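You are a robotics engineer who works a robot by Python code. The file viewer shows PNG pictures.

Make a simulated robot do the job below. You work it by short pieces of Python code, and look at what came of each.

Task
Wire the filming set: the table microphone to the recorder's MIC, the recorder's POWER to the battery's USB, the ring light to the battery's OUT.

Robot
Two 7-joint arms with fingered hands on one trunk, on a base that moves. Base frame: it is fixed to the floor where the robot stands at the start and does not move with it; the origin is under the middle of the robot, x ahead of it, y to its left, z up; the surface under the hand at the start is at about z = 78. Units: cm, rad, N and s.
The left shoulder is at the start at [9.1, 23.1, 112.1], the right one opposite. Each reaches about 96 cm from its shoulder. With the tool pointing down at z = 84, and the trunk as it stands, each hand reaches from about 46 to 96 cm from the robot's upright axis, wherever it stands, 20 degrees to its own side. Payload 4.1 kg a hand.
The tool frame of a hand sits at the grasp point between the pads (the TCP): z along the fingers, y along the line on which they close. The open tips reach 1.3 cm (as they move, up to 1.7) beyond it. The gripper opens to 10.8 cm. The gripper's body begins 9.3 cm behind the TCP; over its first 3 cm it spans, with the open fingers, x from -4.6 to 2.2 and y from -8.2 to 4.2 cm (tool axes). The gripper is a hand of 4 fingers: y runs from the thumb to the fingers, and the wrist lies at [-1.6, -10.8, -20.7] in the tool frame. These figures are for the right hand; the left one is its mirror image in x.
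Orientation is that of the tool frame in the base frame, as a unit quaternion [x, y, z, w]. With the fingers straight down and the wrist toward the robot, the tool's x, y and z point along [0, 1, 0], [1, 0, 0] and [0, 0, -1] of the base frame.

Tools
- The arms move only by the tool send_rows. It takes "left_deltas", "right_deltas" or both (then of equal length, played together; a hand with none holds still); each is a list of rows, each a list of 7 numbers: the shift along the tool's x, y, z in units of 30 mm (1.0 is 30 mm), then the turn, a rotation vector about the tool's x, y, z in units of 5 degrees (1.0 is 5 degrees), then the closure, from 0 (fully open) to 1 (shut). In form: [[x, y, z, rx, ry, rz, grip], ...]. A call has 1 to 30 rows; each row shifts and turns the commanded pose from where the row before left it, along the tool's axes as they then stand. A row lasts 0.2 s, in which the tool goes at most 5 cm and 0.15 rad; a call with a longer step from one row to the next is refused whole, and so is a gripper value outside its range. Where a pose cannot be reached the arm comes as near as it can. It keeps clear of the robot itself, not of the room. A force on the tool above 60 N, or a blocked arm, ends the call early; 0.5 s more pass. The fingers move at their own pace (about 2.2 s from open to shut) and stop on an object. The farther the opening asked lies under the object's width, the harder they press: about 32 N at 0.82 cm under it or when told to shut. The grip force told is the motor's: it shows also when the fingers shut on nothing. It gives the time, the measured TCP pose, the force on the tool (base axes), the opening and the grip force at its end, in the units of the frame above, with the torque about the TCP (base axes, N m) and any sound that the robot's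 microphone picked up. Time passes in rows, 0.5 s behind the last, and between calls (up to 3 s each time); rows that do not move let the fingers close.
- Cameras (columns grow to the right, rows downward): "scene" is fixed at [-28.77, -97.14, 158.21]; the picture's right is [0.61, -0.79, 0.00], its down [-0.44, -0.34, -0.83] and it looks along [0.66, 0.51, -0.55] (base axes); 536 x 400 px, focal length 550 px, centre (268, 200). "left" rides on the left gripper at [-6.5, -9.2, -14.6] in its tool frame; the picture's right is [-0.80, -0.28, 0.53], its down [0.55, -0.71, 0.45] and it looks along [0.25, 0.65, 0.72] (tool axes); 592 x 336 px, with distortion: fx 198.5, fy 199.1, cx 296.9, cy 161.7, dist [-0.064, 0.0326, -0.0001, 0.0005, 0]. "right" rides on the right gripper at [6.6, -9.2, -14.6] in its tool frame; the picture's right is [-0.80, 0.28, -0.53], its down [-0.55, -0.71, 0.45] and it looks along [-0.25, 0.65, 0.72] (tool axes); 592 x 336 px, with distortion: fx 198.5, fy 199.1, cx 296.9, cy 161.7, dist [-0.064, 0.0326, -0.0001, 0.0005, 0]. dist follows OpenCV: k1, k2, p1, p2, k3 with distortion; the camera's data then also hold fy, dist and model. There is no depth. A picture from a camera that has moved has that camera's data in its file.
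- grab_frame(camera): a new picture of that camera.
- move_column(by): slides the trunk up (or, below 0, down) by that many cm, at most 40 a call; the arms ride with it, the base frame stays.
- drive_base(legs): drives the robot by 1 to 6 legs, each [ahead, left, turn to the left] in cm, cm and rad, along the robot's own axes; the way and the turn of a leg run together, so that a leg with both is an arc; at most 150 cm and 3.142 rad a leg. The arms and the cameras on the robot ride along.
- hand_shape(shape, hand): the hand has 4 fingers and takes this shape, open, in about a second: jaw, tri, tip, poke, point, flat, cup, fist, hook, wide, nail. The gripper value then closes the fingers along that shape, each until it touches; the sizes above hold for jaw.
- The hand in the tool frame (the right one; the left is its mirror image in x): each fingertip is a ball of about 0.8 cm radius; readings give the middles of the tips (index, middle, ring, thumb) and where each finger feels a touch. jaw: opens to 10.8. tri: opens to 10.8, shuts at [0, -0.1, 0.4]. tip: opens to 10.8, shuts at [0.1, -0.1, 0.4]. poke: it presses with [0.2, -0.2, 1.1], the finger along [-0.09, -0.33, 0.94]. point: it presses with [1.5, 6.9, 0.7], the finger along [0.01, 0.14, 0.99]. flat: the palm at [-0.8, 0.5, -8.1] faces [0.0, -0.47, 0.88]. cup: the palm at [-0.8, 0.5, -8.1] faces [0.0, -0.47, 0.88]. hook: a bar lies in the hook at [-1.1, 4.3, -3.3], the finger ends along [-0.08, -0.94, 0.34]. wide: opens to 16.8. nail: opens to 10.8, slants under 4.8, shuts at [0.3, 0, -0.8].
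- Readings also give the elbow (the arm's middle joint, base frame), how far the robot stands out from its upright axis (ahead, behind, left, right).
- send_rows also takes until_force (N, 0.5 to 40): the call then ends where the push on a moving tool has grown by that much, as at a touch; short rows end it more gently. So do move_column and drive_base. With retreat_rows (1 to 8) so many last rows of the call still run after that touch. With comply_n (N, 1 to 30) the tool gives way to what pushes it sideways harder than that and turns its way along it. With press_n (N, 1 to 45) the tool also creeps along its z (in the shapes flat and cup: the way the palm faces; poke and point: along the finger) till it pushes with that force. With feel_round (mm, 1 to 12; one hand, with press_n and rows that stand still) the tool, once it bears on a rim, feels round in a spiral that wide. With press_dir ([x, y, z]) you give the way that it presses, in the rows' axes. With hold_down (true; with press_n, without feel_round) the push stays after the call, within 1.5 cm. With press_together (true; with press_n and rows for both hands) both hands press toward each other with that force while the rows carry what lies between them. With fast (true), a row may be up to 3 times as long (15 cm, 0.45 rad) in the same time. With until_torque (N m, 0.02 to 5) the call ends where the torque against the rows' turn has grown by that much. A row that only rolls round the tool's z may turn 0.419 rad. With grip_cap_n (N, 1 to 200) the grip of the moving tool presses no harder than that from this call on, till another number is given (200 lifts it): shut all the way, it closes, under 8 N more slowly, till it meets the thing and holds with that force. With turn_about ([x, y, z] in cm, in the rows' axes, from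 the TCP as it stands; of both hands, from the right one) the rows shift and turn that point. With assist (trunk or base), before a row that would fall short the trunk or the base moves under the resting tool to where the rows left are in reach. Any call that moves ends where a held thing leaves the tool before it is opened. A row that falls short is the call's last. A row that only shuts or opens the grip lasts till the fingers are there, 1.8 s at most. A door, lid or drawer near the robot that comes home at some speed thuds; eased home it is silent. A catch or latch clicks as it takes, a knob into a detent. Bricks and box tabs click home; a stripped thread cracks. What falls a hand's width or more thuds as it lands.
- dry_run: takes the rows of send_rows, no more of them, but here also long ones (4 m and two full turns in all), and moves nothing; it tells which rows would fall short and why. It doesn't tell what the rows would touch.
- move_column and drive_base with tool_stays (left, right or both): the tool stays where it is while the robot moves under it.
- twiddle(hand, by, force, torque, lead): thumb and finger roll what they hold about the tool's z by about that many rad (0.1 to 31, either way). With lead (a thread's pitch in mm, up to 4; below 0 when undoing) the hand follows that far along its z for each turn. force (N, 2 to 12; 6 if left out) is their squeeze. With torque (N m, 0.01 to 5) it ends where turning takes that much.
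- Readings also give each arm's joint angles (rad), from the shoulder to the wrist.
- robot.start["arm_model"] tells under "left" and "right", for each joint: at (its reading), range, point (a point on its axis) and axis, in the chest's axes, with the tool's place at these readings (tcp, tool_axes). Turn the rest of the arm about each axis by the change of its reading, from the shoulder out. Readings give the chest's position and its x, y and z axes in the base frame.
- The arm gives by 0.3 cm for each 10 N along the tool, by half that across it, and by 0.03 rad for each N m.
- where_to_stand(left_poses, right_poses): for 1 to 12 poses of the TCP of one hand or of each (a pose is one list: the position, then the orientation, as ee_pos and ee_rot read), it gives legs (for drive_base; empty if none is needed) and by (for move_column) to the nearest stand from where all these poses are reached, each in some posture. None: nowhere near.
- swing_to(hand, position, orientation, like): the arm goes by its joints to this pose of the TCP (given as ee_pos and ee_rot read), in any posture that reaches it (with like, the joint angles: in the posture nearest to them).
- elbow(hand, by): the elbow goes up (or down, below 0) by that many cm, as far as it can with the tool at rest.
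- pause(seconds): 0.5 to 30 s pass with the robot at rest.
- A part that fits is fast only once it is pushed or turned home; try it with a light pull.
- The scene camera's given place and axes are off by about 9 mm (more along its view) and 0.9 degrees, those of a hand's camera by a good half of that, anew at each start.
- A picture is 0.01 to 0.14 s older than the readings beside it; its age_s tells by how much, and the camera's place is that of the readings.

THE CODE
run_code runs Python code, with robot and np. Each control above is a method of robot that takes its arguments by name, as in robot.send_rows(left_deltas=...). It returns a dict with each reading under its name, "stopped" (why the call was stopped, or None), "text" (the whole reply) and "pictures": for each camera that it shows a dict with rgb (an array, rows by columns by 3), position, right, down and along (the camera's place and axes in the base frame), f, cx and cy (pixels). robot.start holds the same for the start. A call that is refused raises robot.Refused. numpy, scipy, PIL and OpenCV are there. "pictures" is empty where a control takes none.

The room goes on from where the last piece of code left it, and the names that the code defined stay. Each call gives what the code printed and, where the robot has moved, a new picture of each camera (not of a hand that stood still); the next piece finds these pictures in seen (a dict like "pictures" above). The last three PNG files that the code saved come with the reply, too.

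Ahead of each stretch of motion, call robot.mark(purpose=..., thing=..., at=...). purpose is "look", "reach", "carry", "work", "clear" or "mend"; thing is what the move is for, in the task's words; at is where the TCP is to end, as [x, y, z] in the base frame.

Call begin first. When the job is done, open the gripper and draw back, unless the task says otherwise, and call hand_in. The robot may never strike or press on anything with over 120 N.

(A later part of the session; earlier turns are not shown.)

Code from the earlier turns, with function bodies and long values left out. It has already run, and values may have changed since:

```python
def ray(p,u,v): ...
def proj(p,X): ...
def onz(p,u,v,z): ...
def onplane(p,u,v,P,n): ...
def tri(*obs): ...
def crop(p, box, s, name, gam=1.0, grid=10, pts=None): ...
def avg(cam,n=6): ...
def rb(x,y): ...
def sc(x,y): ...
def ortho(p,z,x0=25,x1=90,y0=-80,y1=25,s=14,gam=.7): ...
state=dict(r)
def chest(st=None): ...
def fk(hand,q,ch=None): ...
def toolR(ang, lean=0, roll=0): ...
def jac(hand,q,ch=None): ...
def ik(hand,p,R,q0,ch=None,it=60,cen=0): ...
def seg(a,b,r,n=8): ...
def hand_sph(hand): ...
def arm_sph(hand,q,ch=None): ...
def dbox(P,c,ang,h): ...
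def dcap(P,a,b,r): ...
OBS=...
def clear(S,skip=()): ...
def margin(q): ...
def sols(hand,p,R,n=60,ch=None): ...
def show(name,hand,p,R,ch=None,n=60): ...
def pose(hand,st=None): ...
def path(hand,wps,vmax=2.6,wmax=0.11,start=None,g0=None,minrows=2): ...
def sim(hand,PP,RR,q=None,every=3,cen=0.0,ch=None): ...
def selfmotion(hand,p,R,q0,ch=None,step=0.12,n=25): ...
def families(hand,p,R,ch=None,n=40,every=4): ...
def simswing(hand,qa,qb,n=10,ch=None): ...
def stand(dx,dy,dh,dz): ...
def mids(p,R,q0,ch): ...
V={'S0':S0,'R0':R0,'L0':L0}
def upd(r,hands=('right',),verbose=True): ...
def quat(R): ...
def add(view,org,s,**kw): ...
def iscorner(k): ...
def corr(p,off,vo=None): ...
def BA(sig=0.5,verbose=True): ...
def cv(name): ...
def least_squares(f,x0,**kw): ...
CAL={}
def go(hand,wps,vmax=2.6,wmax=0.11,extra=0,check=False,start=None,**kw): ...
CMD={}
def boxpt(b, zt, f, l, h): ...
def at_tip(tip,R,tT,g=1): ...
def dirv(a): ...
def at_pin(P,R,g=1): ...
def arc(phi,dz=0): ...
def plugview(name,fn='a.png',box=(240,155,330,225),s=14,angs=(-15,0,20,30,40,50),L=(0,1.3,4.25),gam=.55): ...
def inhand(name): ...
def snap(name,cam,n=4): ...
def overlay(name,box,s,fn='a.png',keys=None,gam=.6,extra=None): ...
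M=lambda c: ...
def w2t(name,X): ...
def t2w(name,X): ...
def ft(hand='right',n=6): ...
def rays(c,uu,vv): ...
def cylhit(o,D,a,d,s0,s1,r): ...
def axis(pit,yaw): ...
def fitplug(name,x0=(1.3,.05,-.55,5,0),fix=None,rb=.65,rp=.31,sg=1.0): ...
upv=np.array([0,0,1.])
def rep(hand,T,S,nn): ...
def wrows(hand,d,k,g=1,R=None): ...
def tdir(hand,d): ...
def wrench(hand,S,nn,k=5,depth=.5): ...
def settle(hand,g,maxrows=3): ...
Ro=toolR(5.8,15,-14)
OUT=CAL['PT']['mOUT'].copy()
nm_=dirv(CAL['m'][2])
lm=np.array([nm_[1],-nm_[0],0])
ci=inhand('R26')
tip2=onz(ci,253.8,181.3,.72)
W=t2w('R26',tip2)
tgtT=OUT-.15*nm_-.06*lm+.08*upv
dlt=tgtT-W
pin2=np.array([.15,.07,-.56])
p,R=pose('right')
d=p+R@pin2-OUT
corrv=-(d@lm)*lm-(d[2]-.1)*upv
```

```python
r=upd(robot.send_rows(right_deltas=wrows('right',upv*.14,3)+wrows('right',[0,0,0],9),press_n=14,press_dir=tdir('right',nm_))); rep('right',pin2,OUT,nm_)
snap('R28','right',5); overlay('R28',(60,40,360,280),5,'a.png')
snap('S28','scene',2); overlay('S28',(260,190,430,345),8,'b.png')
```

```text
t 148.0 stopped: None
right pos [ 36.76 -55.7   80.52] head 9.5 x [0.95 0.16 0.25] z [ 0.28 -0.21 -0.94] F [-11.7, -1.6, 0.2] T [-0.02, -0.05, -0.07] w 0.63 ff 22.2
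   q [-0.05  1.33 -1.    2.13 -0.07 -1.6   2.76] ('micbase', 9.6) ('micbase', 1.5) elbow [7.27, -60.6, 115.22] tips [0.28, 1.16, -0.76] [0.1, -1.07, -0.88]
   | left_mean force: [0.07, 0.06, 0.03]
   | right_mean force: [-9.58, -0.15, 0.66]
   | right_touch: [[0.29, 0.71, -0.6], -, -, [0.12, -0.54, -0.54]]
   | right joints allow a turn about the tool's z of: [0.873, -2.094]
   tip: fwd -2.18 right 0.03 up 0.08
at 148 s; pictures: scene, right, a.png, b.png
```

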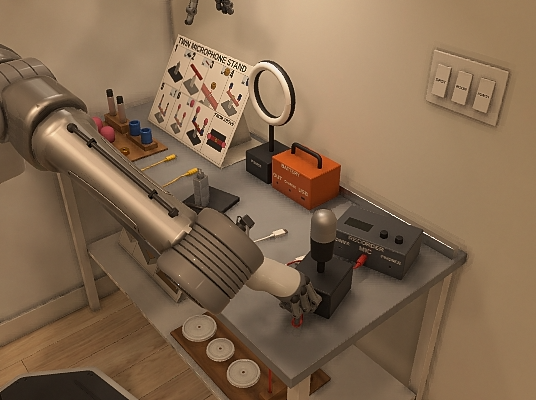

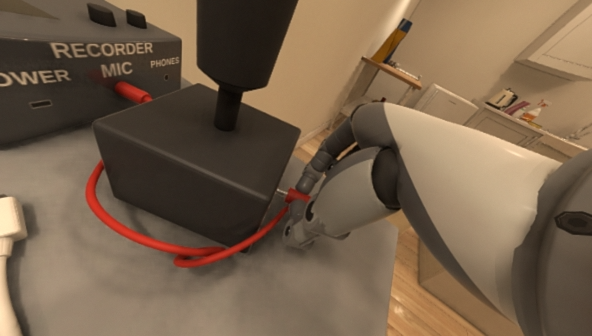

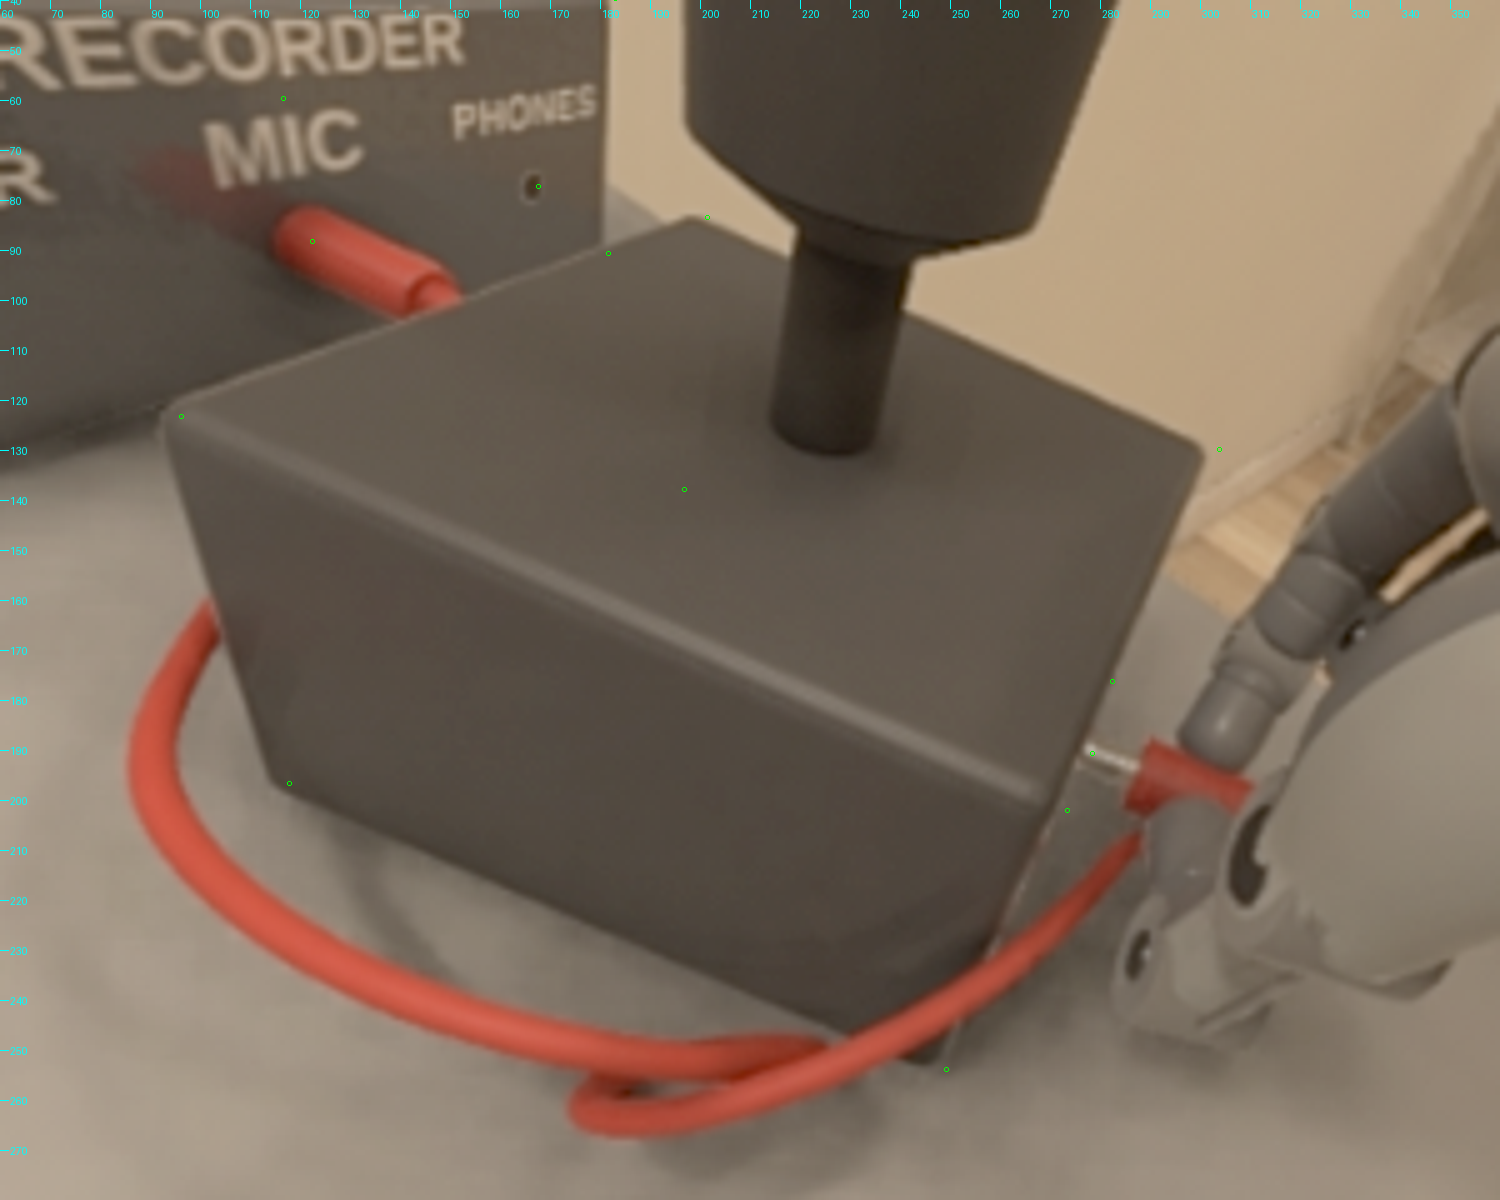

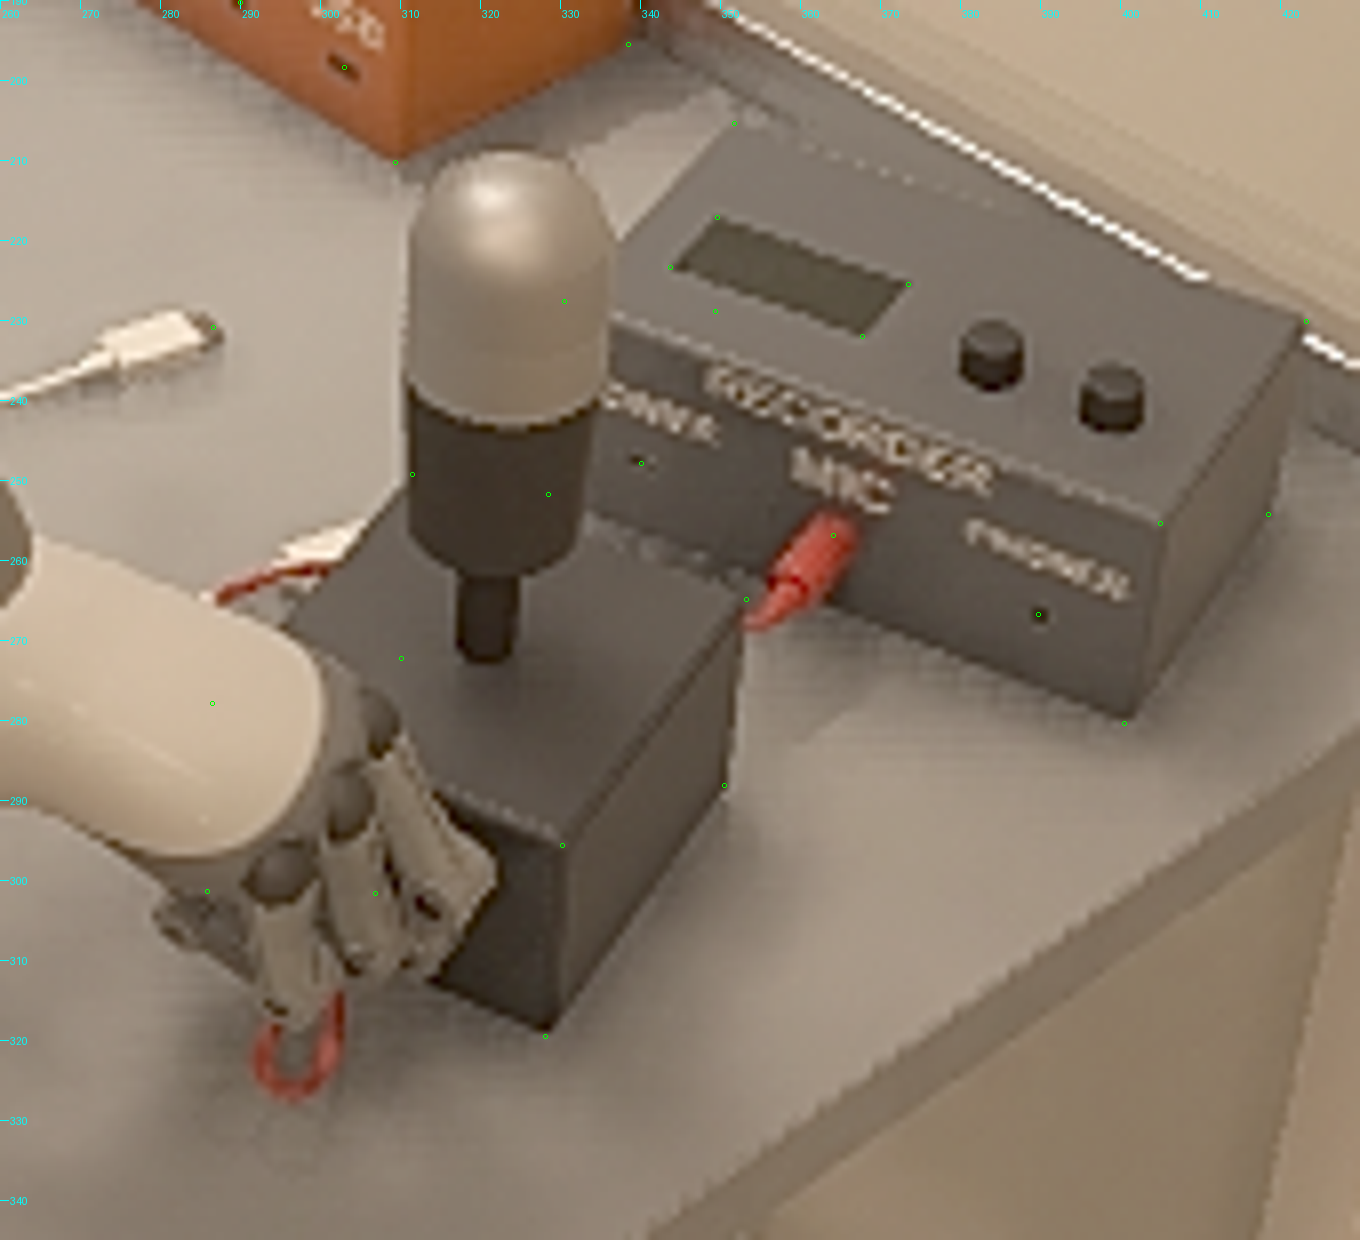

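```python
import inspect
print(state['text'])
p=robot.grab_frame(camera='right')['pictures']['right']
s=robot.grab_frame(camera='scene')['pictures']['scene']
from PIL import Image
Image.fromarray(p['rgb']).resize((1184,672),Image.LANCZOS).save('a.png')
Image.fromarray(s['rgb']).resize((1072,800),Image.LANCZOS).save('b.png')
```

```text
time: 148.0
left_ee_pos: [64.44, -9.32, 124.26]
left_ee_rot: [0.707, 0.707, 0.0, -0.001]
left_contact_force: [-0.2, -1.0, -0.8]
left_mean force: [0.07, 0.06, 0.03]
left_torque: [0.01, -0.01, 0.04]
left_width: 10.76
left_finger_force: 0.0
left_shape: jaw
left_fingertips: [[-0.84, 6.12, 0.37], [1.0, 6.25, 0.43], [2.71, 6.27, 0.04], [0.71, -6.13, 0.27]]
left_joint angles: [1.904, 0.529, -1.307, 1.339, -1.813, 1.461, -1.908]
left_elbow: [44.7, 24.54, 144.18]
right_ee_pos: [36.76, -55.7, 80.52]
right_ee_rot: [0.982, 0.065, 0.137, 0.114]
right_contact_force: [-11.7, -1.6, 0.2]
right_mean force: [-9.58, -0.15, 0.66]
right_torque: [-0.02, -0.05, -0.07]
right_width: 0.63
right_finger_force: 22.2
right_shape: nail
right_fingertips: [[0.28, 1.16, -0.76], [-0.89, -0.25, -6.31], [-2.64, -0.45, -7.06], [0.1, -1.07, -0.88]]
right_touch: [[0.29, 0.71, -0.6], -, -, [0.12, -0.54, -0.54]]
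right_joint angles: [-0.054, 1.33, -1.004, 2.128, -0.066, -1.597, 2.758]
right_elbow: [7.27, -60.6, 115.22]
right joints allow a turn about the tool's z of: [0.873, -2.094]
trunk travel left (down, up): [-77.7, 16.3]
robot x, y, heading: [-0.06, -0.35, 0.001]
stands out: [72.6, 28.9, 31.8, 68.5]
chest position: [0.29, -0.26, 126.98]
chest axes: [[1.0, -0.0001, -0.0017], [0.0001, 1.0, 0.0021], [0.0017, -0.0021, 1.0]]
at 148 s; pictures: a.png, b.png
```

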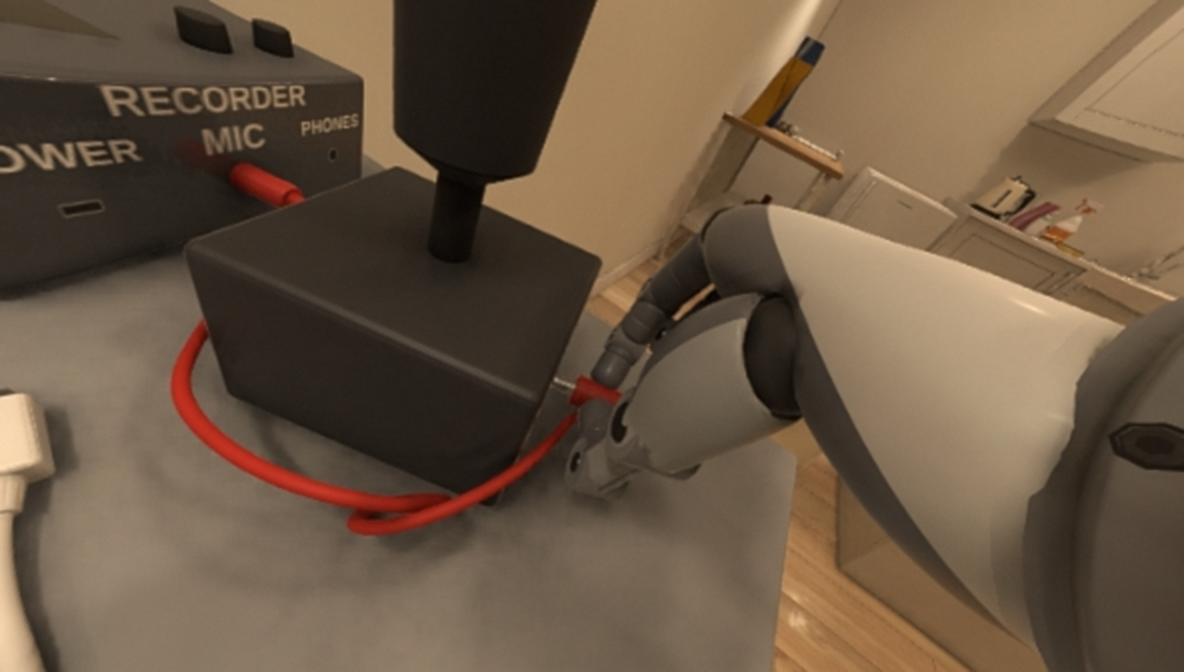

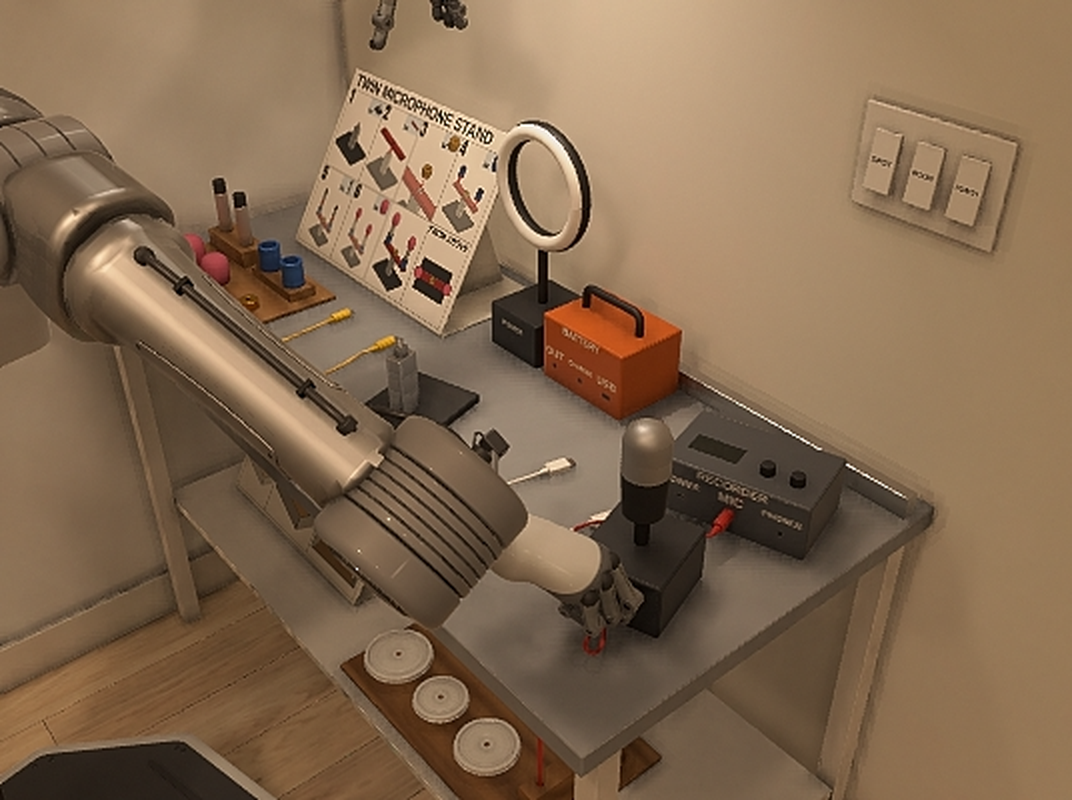

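```python
wrench('right',OUT,nm_,k=4)
rep('right',pin2,OUT,nm_); rep('right',tip2,OUT,nm_)
snap('R29','right',4); snap('S29','scene',6)
overlay('R29',(80,70,330,270),5,'a.png')
crop(V['R29'],(255,170,325,220),16,'b.png',0.6)
print(list(V.keys()))
print(CAL['PT'].keys())
```

```text
F [-11.15  -0.9    1.11] T(Ncm) [ 3.  -7.5 -1. ] touch [[[0.33, 0.69, -0.58], None, None, [0.08, -0.64, -0.5]], [[0.31, 0.74, -0.66], None, None, [0.16, -0.62, -0.51]]]
F fwd -11.2 right -0.2 up 1.1 | M about mouth: roll 2.2 tipdown 0.8 ccw -2.7
   tip: fwd -2.17 right 0.03 up 0.08
   tip: fwd 2.26 right -0.02 up -0.06
['S0', 'R0', 'L0', 'S1', 'R1', 'L1', 'R2', 'S2', 'R3', 'S3', 'R4', 'R5', 'R6', 'S6', 'R7', 'S7', 'R8', 'S8', 'R9', 'S9', 'R10', 'R11', 'S11', 'R12', 'S12', 'R13', 'S13', 'R14', 'R15', 'R16', 'R17', 'R18', 'S18', 'R19', 'R20', 'S20', 'S21', 'R22', 'S22', 'R23', 'R24', 'R25', 'S25', 'R26', 'S26', 'R27', 'R28', 'S28', 'R29', 'S29']
dict_keys(['bBBR', 'bBTL', 'bBTR', 'bCHG', 'bFBL', 'bFBR', 'bFTL', 'bFTR', 'bOUT', 'bUSB', 'brdB', 'brdF', 'cardF', 'dsp1', 'dsp2', 'dsp3', 'dsp4', 'lBTL', 'lFBL', 'lFBR', 'lFTL', 'lFTR', 'lPOW', 'mBBL', 'mBBR', 'mBTL', 'mBTR', 'mFBL', 'mFBR', 'mFTL', 'mFTR', 'mOUT', 'pBL', 'pBR', 'pFL', 'pFR', 'rBBL', 'rBBR', 'rBTL', 'rBTR', 'rFBL', 'rFBR', 'rFTL', 'rFTR', 'rMIC', 'rPHO', 'rPOW', 'red1', 'red2', 'wh1', 'y1tip', 'y2tip'])
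at 150 s; pictures: scene, a.png, b.png
```

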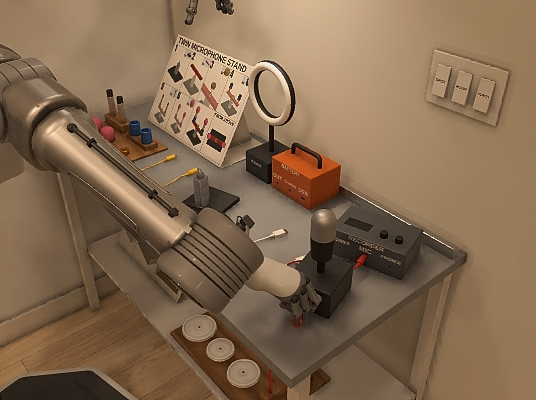

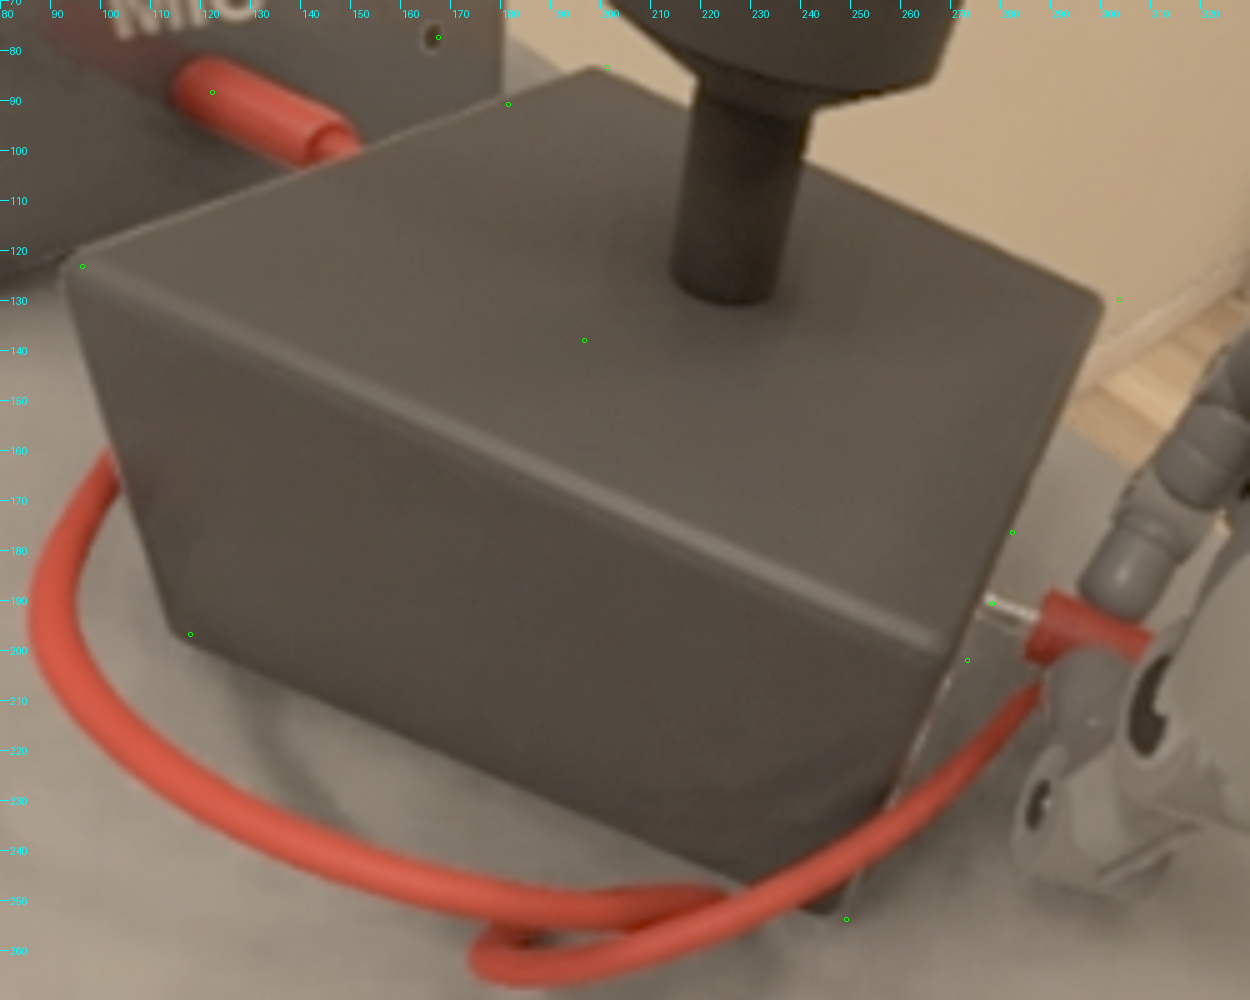

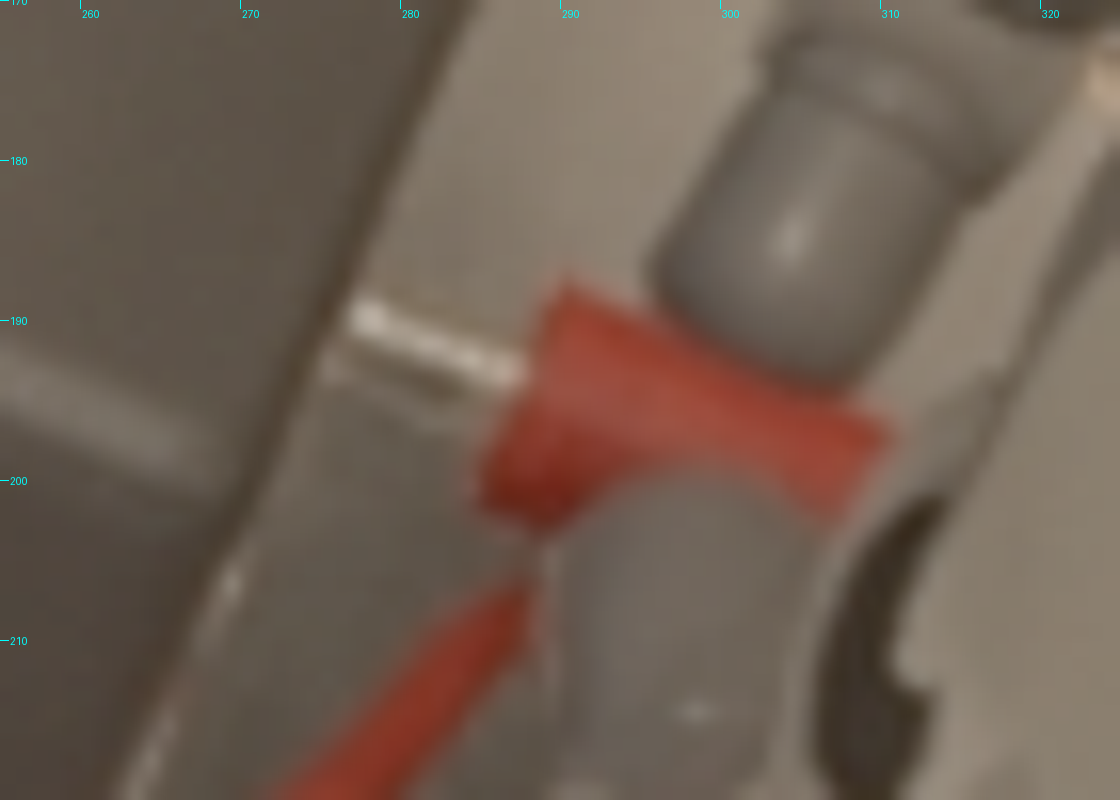

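```python
robot.mark(purpose='work',thing="red plug into the microphone's OUT",at=[37.6,-55.6,80.5])
r=robot.send_rows(right_deltas=[[0,0,0,0,0,0,1]]*7,press_n=15,press_dir=tdir('right',nm_),grip_cap_n=24); upd(r)
rep('right',pin2,OUT,nm_)
snap('R30','right',4)
overlay('R30',(80,70,330,270),5,'a.png')
```

```text
t 151.9 stopped: None
right pos [ 37.18 -55.67  80.46] head 9.6 x [0.95 0.16 0.25] z [ 0.28 -0.21 -0.94] F [-10.4, 0.2, 2.3] T [0.04, -0.07, 0.03] w 0.68 ff 23.3
   q [-0.04  1.32 -1.    2.12 -0.06 -1.6   2.75] ('micbase', 9.3) ('micbase', 0.9) elbow [7.71, -60.19, 115.11] tips [0.28, 1.16, -0.76] [0.1, -1.07, -0.88]
   | left_mean force: [-0.08, -0.09, 0.02]
   | right_mean force: [-10.23, -0.59, 0.99]
   | right_touch: [[0.18, 0.68, -0.62], -, -, [0.08, -0.56, -0.48]]
   | right joints allow a turn about the tool's z of: [0.873, -2.094]
   tip: fwd -1.76 right 0.04 up 0.02
at 152 s; pictures: scene, right, a.png
```

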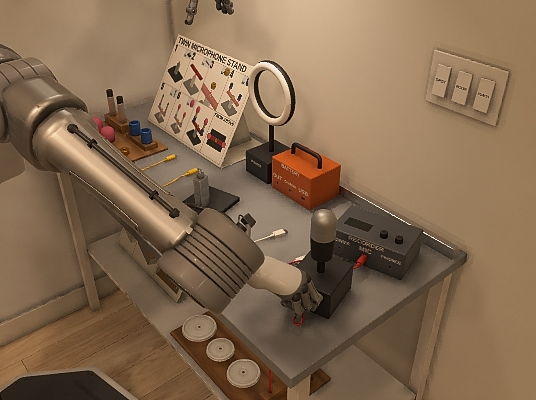

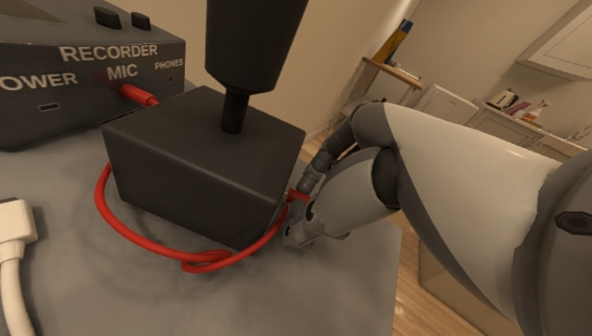

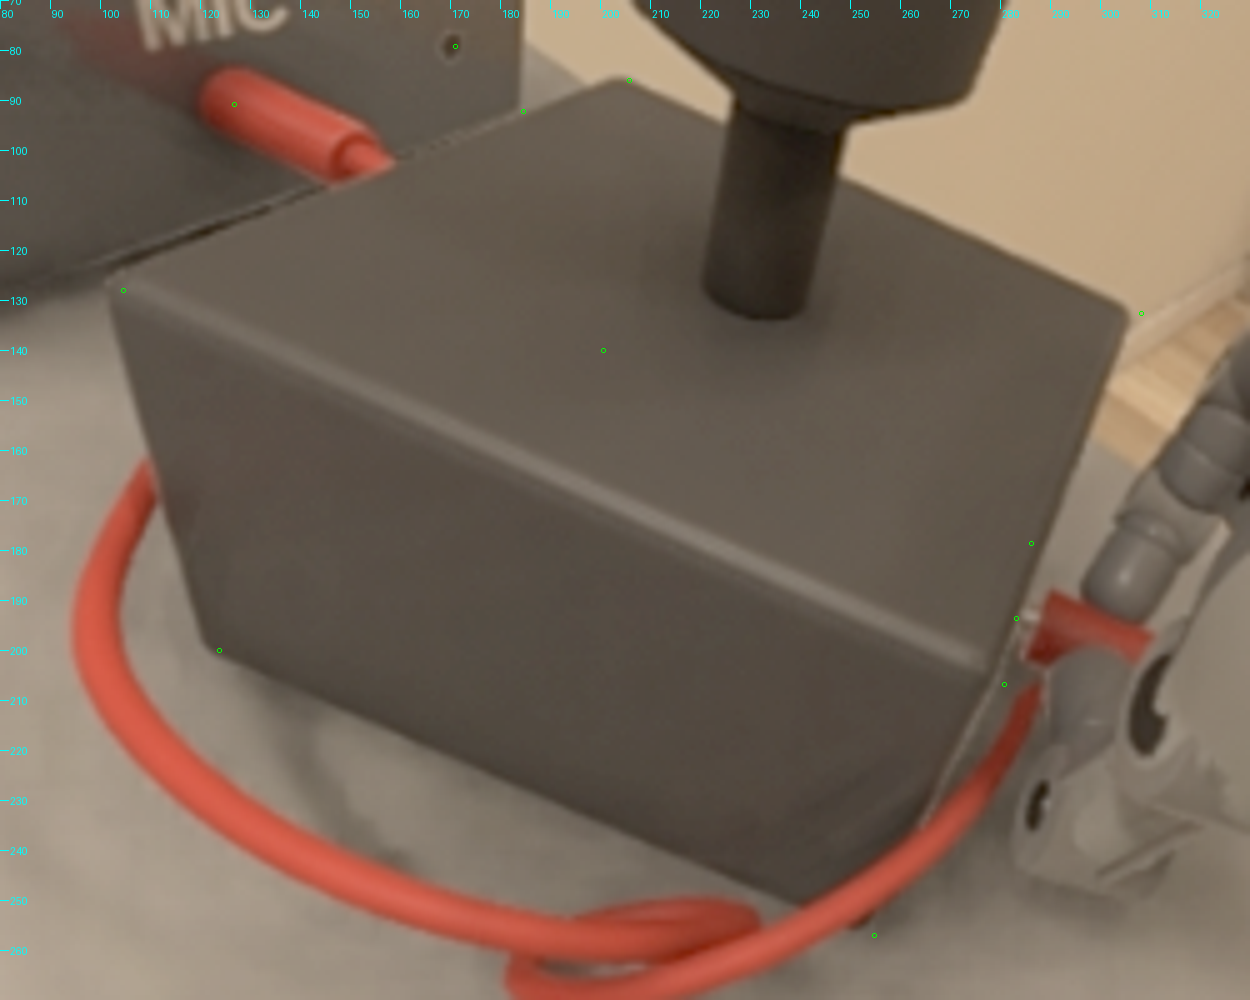

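```python
r=robot.send_rows(right_deltas=[[0,0,0,0,0,0,1]]*10,press_n=15,press_dir=tdir('right',nm_)); upd(r)
rep('right',pin2,OUT,nm_)
snap('R31','right',4)
overlay('R31',(80,70,330,270),5,'a.png')
```

```text
t 154.4 stopped: None
right pos [ 37.86 -55.56  80.55] head 9.4 x [0.95 0.16 0.25] z [ 0.28 -0.21 -0.94] F [-10.1, -1.5, 0.1] T [-0.05, -0.09, -0.01] w 0.67 ff 23.1
   q [-0.03  1.31 -0.99  2.11 -0.05 -1.6   2.73] ('micbase', 8.9) ('micbase', 0.2) elbow [7.8, -60.65, 114.64] tips [0.28, 1.16, -0.76] [0.1, -1.07, -0.88]
   | left_mean force: [0.03, 0.02, 0.04]
   | right_mean force: [-10.15, -0.03, 0.87]
   | right_touch: [[0.14, 0.68, -0.61], -, -, [0.0, -0.67, -0.49]]
   | right joints allow a turn about the tool's z of: [0.873, -2.094]
   | heard: snap
   tip: fwd -1.07 right 0.00 up 0.11
at 154 s; pictures: scene, right, a.png
```

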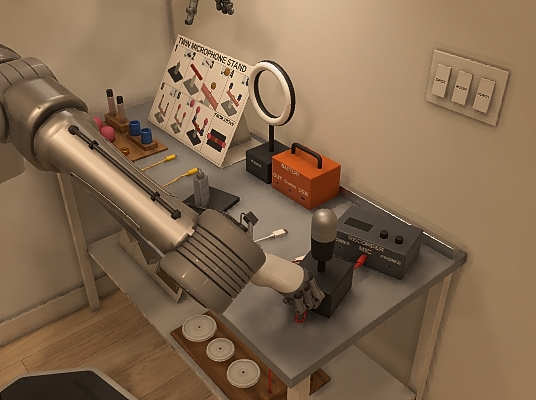

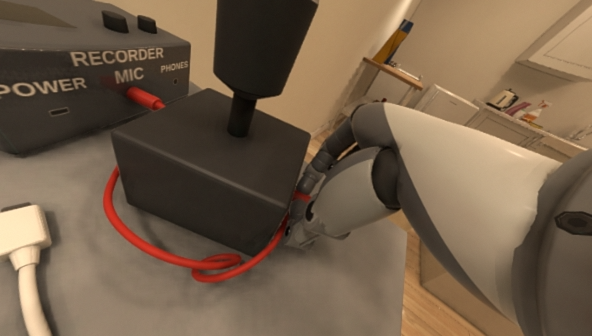

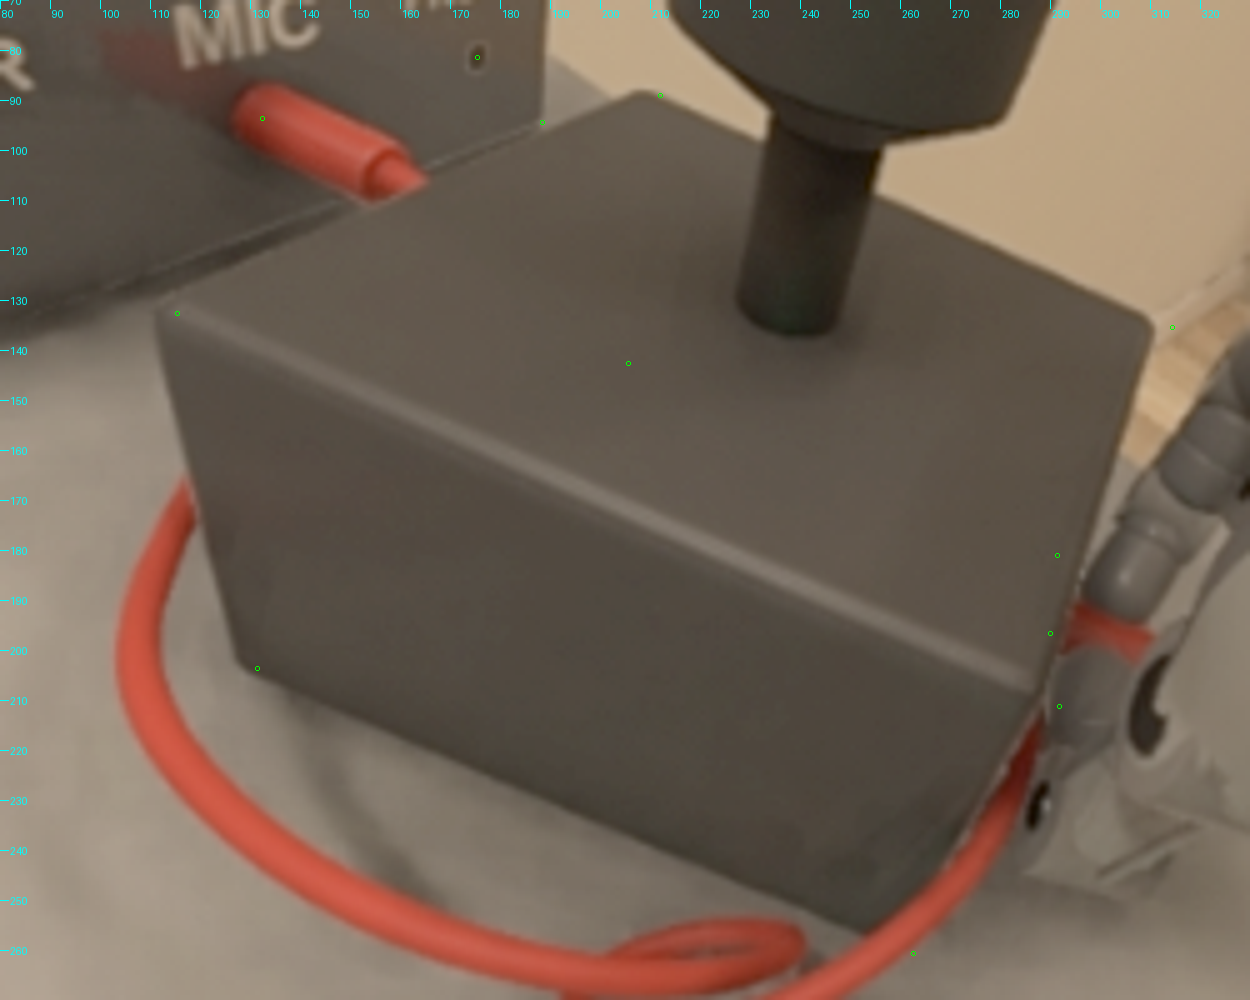

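```python
robot.mark(purpose='work',thing="light pull on the red plug in the microphone's OUT",at=[37.6,-55.6,80.5])
r=robot.send_rows(right_deltas=[[0,0,0,0,0,0,1]]*8,press_n=2.5,press_dir=tdir('right',-nm_)); upd(r)
rep('right',pin2,OUT,nm_)
snap('R32','right',4); snap('S32','scene',4)
overlay('R32',(200,130,340,270),8,'a.png')
```

```text
t 156.5 stopped: None
right pos [ 37.93 -55.56  80.59] head 9.6 x [0.95 0.16 0.26] z [ 0.29 -0.21 -0.94] F [3.1, 0.4, 0.6] T [0.01, 0.01, -0.01] w 0.49 ff 24.6
   q [-0.04  1.32 -0.99  2.12 -0.06 -1.6   2.74] ('micbase', 9.1) ('micbase', 0.4) elbow [7.72, -59.95, 114.7] tips [0.28, 1.16, -0.76] [0.14, -1.11, -0.83]
   | left_mean force: [0.01, 0.05, 0.03]
   | right_mean force: [2.79, -0.07, 0.29]
   | right_touch: [[0.08, 0.69, -0.49], -, -, [0.03, -0.49, -0.55]]
   | right joints allow a turn about the tool's z of: [0.873, -2.094]
   tip: fwd -1.00 right 0.01 up 0.15
at 157 s; pictures: scene, a.png
```

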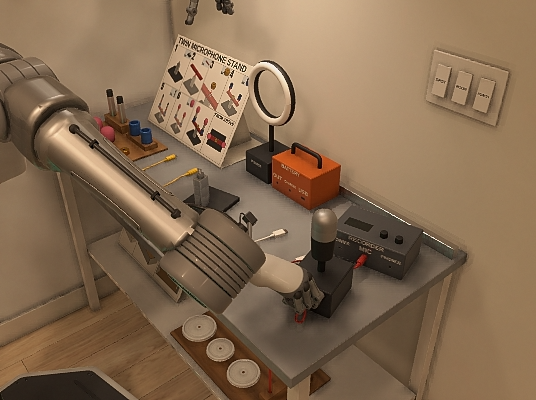

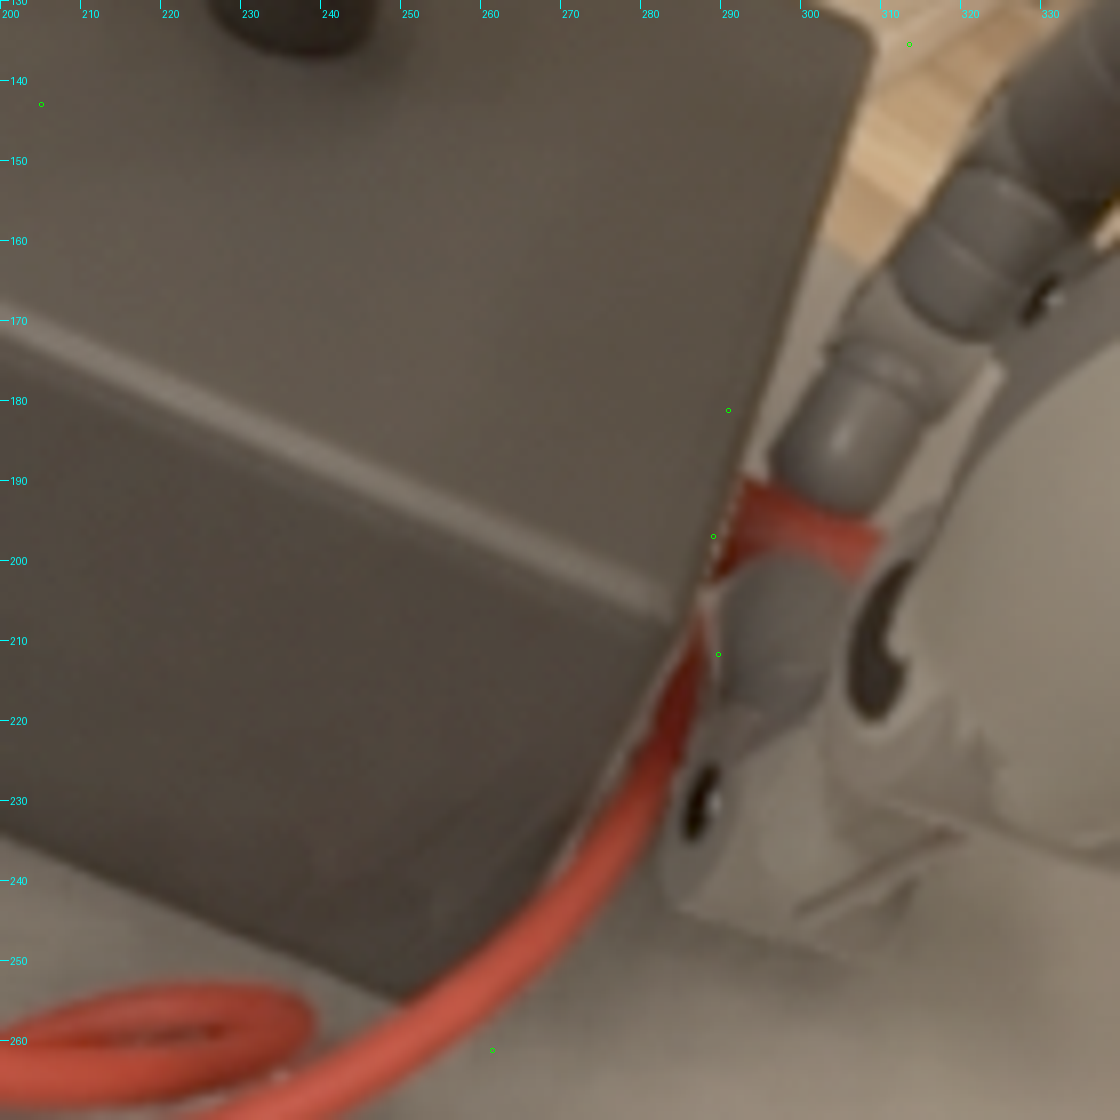

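```python
crop(V['R32'],(0,170,110,300),9,'a.png',0.9)
ortho(cv('R32'),78.7,40,60,-56,-38,50,0.9).save('b.png')
crop(V['S32'],(240,205,380,290),9,'c.png',0.8)
```

```text
at 157 s; pictures: a.png, b.png, c.png
```

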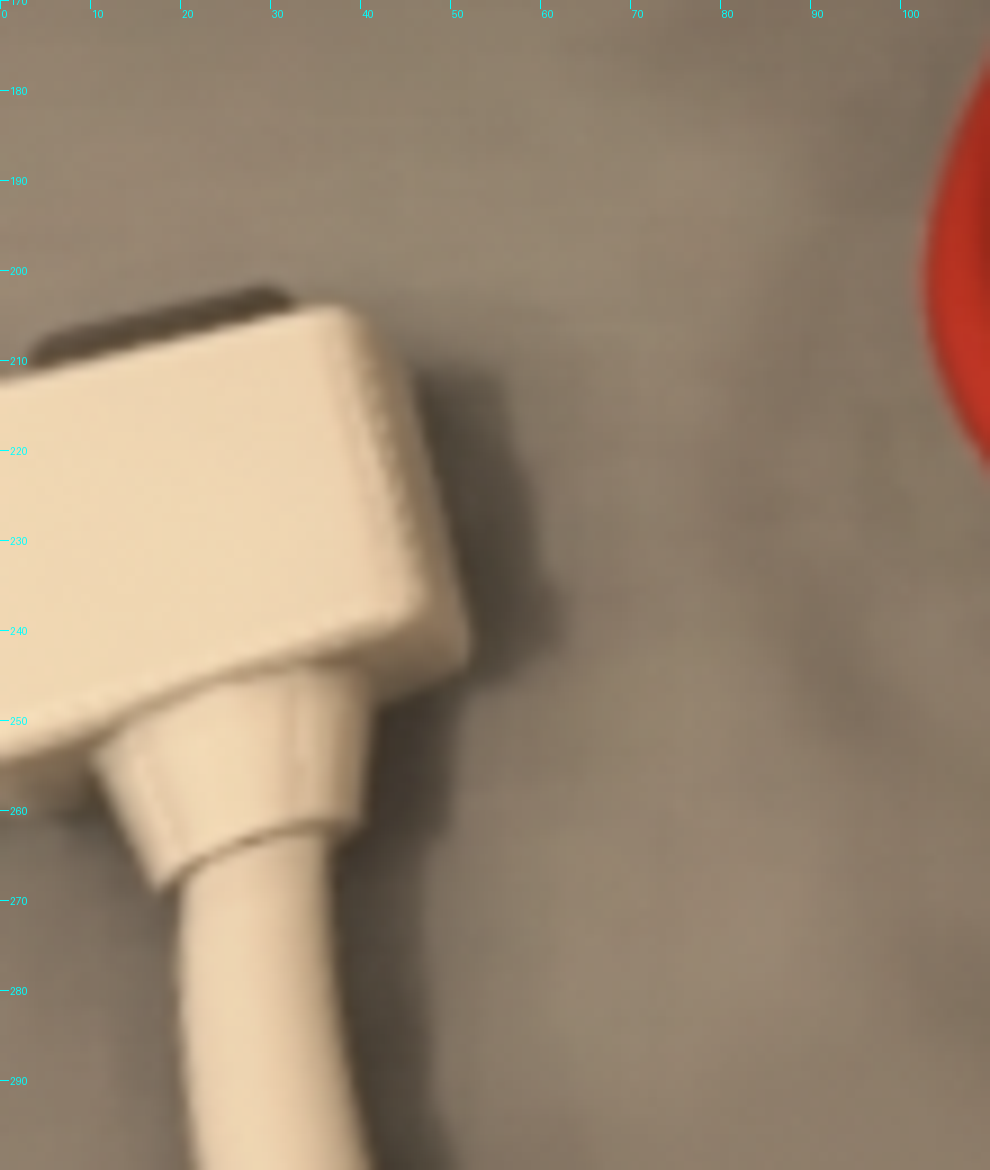

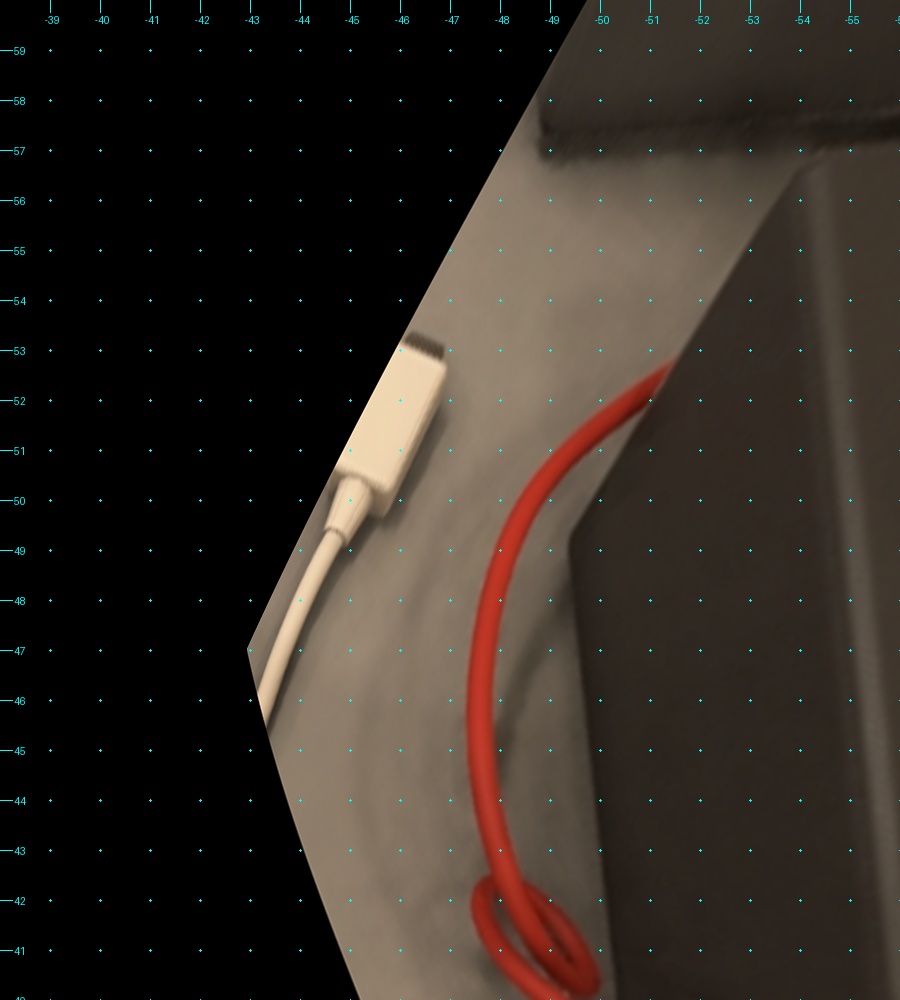

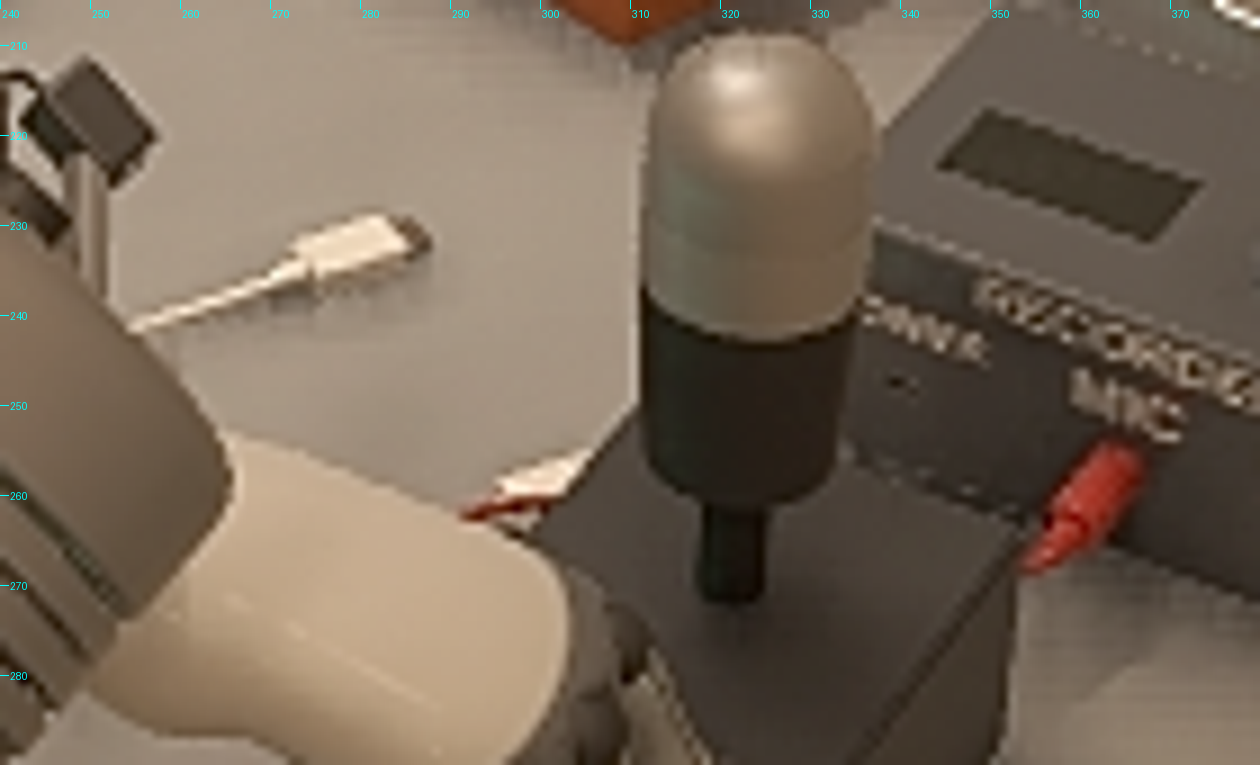

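```python
print(OBS)
for k in ['mBBL','mBTL','mFBL','mFTL','mBTR','rFTL','rFBL','rPOW','bFTR','bFBR','bFTL','bUSB','pFR','pBR','pFL','pBL']: print(k,CAL['PT'][k])
l=robot.grab_frame(camera='left')['pictures']['left']
Image.fromarray(l['rgb']).resize((1184,672),Image.LANCZOS).save('a.png')
crop(V['S32'],(250,250,350,340),12,'b.png',0.7)
```

```text
{'mic': <function <lambda> at 0x7f5a6be7e160>, 'micbase': <function <lambda> at 0x7f5a6c1cf240>, 'rec': <function <lambda> at 0x7f5a6c1cf2e0>, 'bat': <function <lambda> at 0x7f5a6c1cf380>, 'bathandle': <function <lambda> at 0x7f5a6c1cf4c0>, 'ringbase': <function <lambda> at 0x7f5a6c1cf420>, 'ring': <function <lambda> at 0x7f5a6c1cf560>, 'post': <function <lambda> at 0x7f5a6c1cf6a0>, 'card': <function <lambda> at 0x7f5a6c1cf740>, 'wall': <function <lambda> at 0x7f5a6c1cf7e0>, 'table': <function <lambda> at 0x7f5a6c1cf600>}
mBBL [ 49.15 -49.47  78.45]
mBTL [ 49.15 -49.47  84.88]
mFBL [ 38.55 -50.54  78.45]
mFTL [ 38.55 -50.54  84.88]
mBTR [ 50.12 -59.1   84.88]
rFTL [ 57.67 -48.86  85.36]
rFBL [ 57.67 -48.86  78.45]
rPOW [ 57.73 -51.72  80.93]
bFTR [ 68.97 -36.02  87.76]
bFBR [ 68.97 -36.02  78.45]
bFTL [ 72.13 -21.66  87.76]
bUSB [ 69.37 -33.66  80.94]
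pFR [ 45.29 -19.81  79.1 ]
pBR [ 61.66 -18.89  79.35]
pFL [44.36 -8.67 79.13]
pBL [60.81 -7.82 79.58]
at 157 s; pictures: a.png, b.png
```

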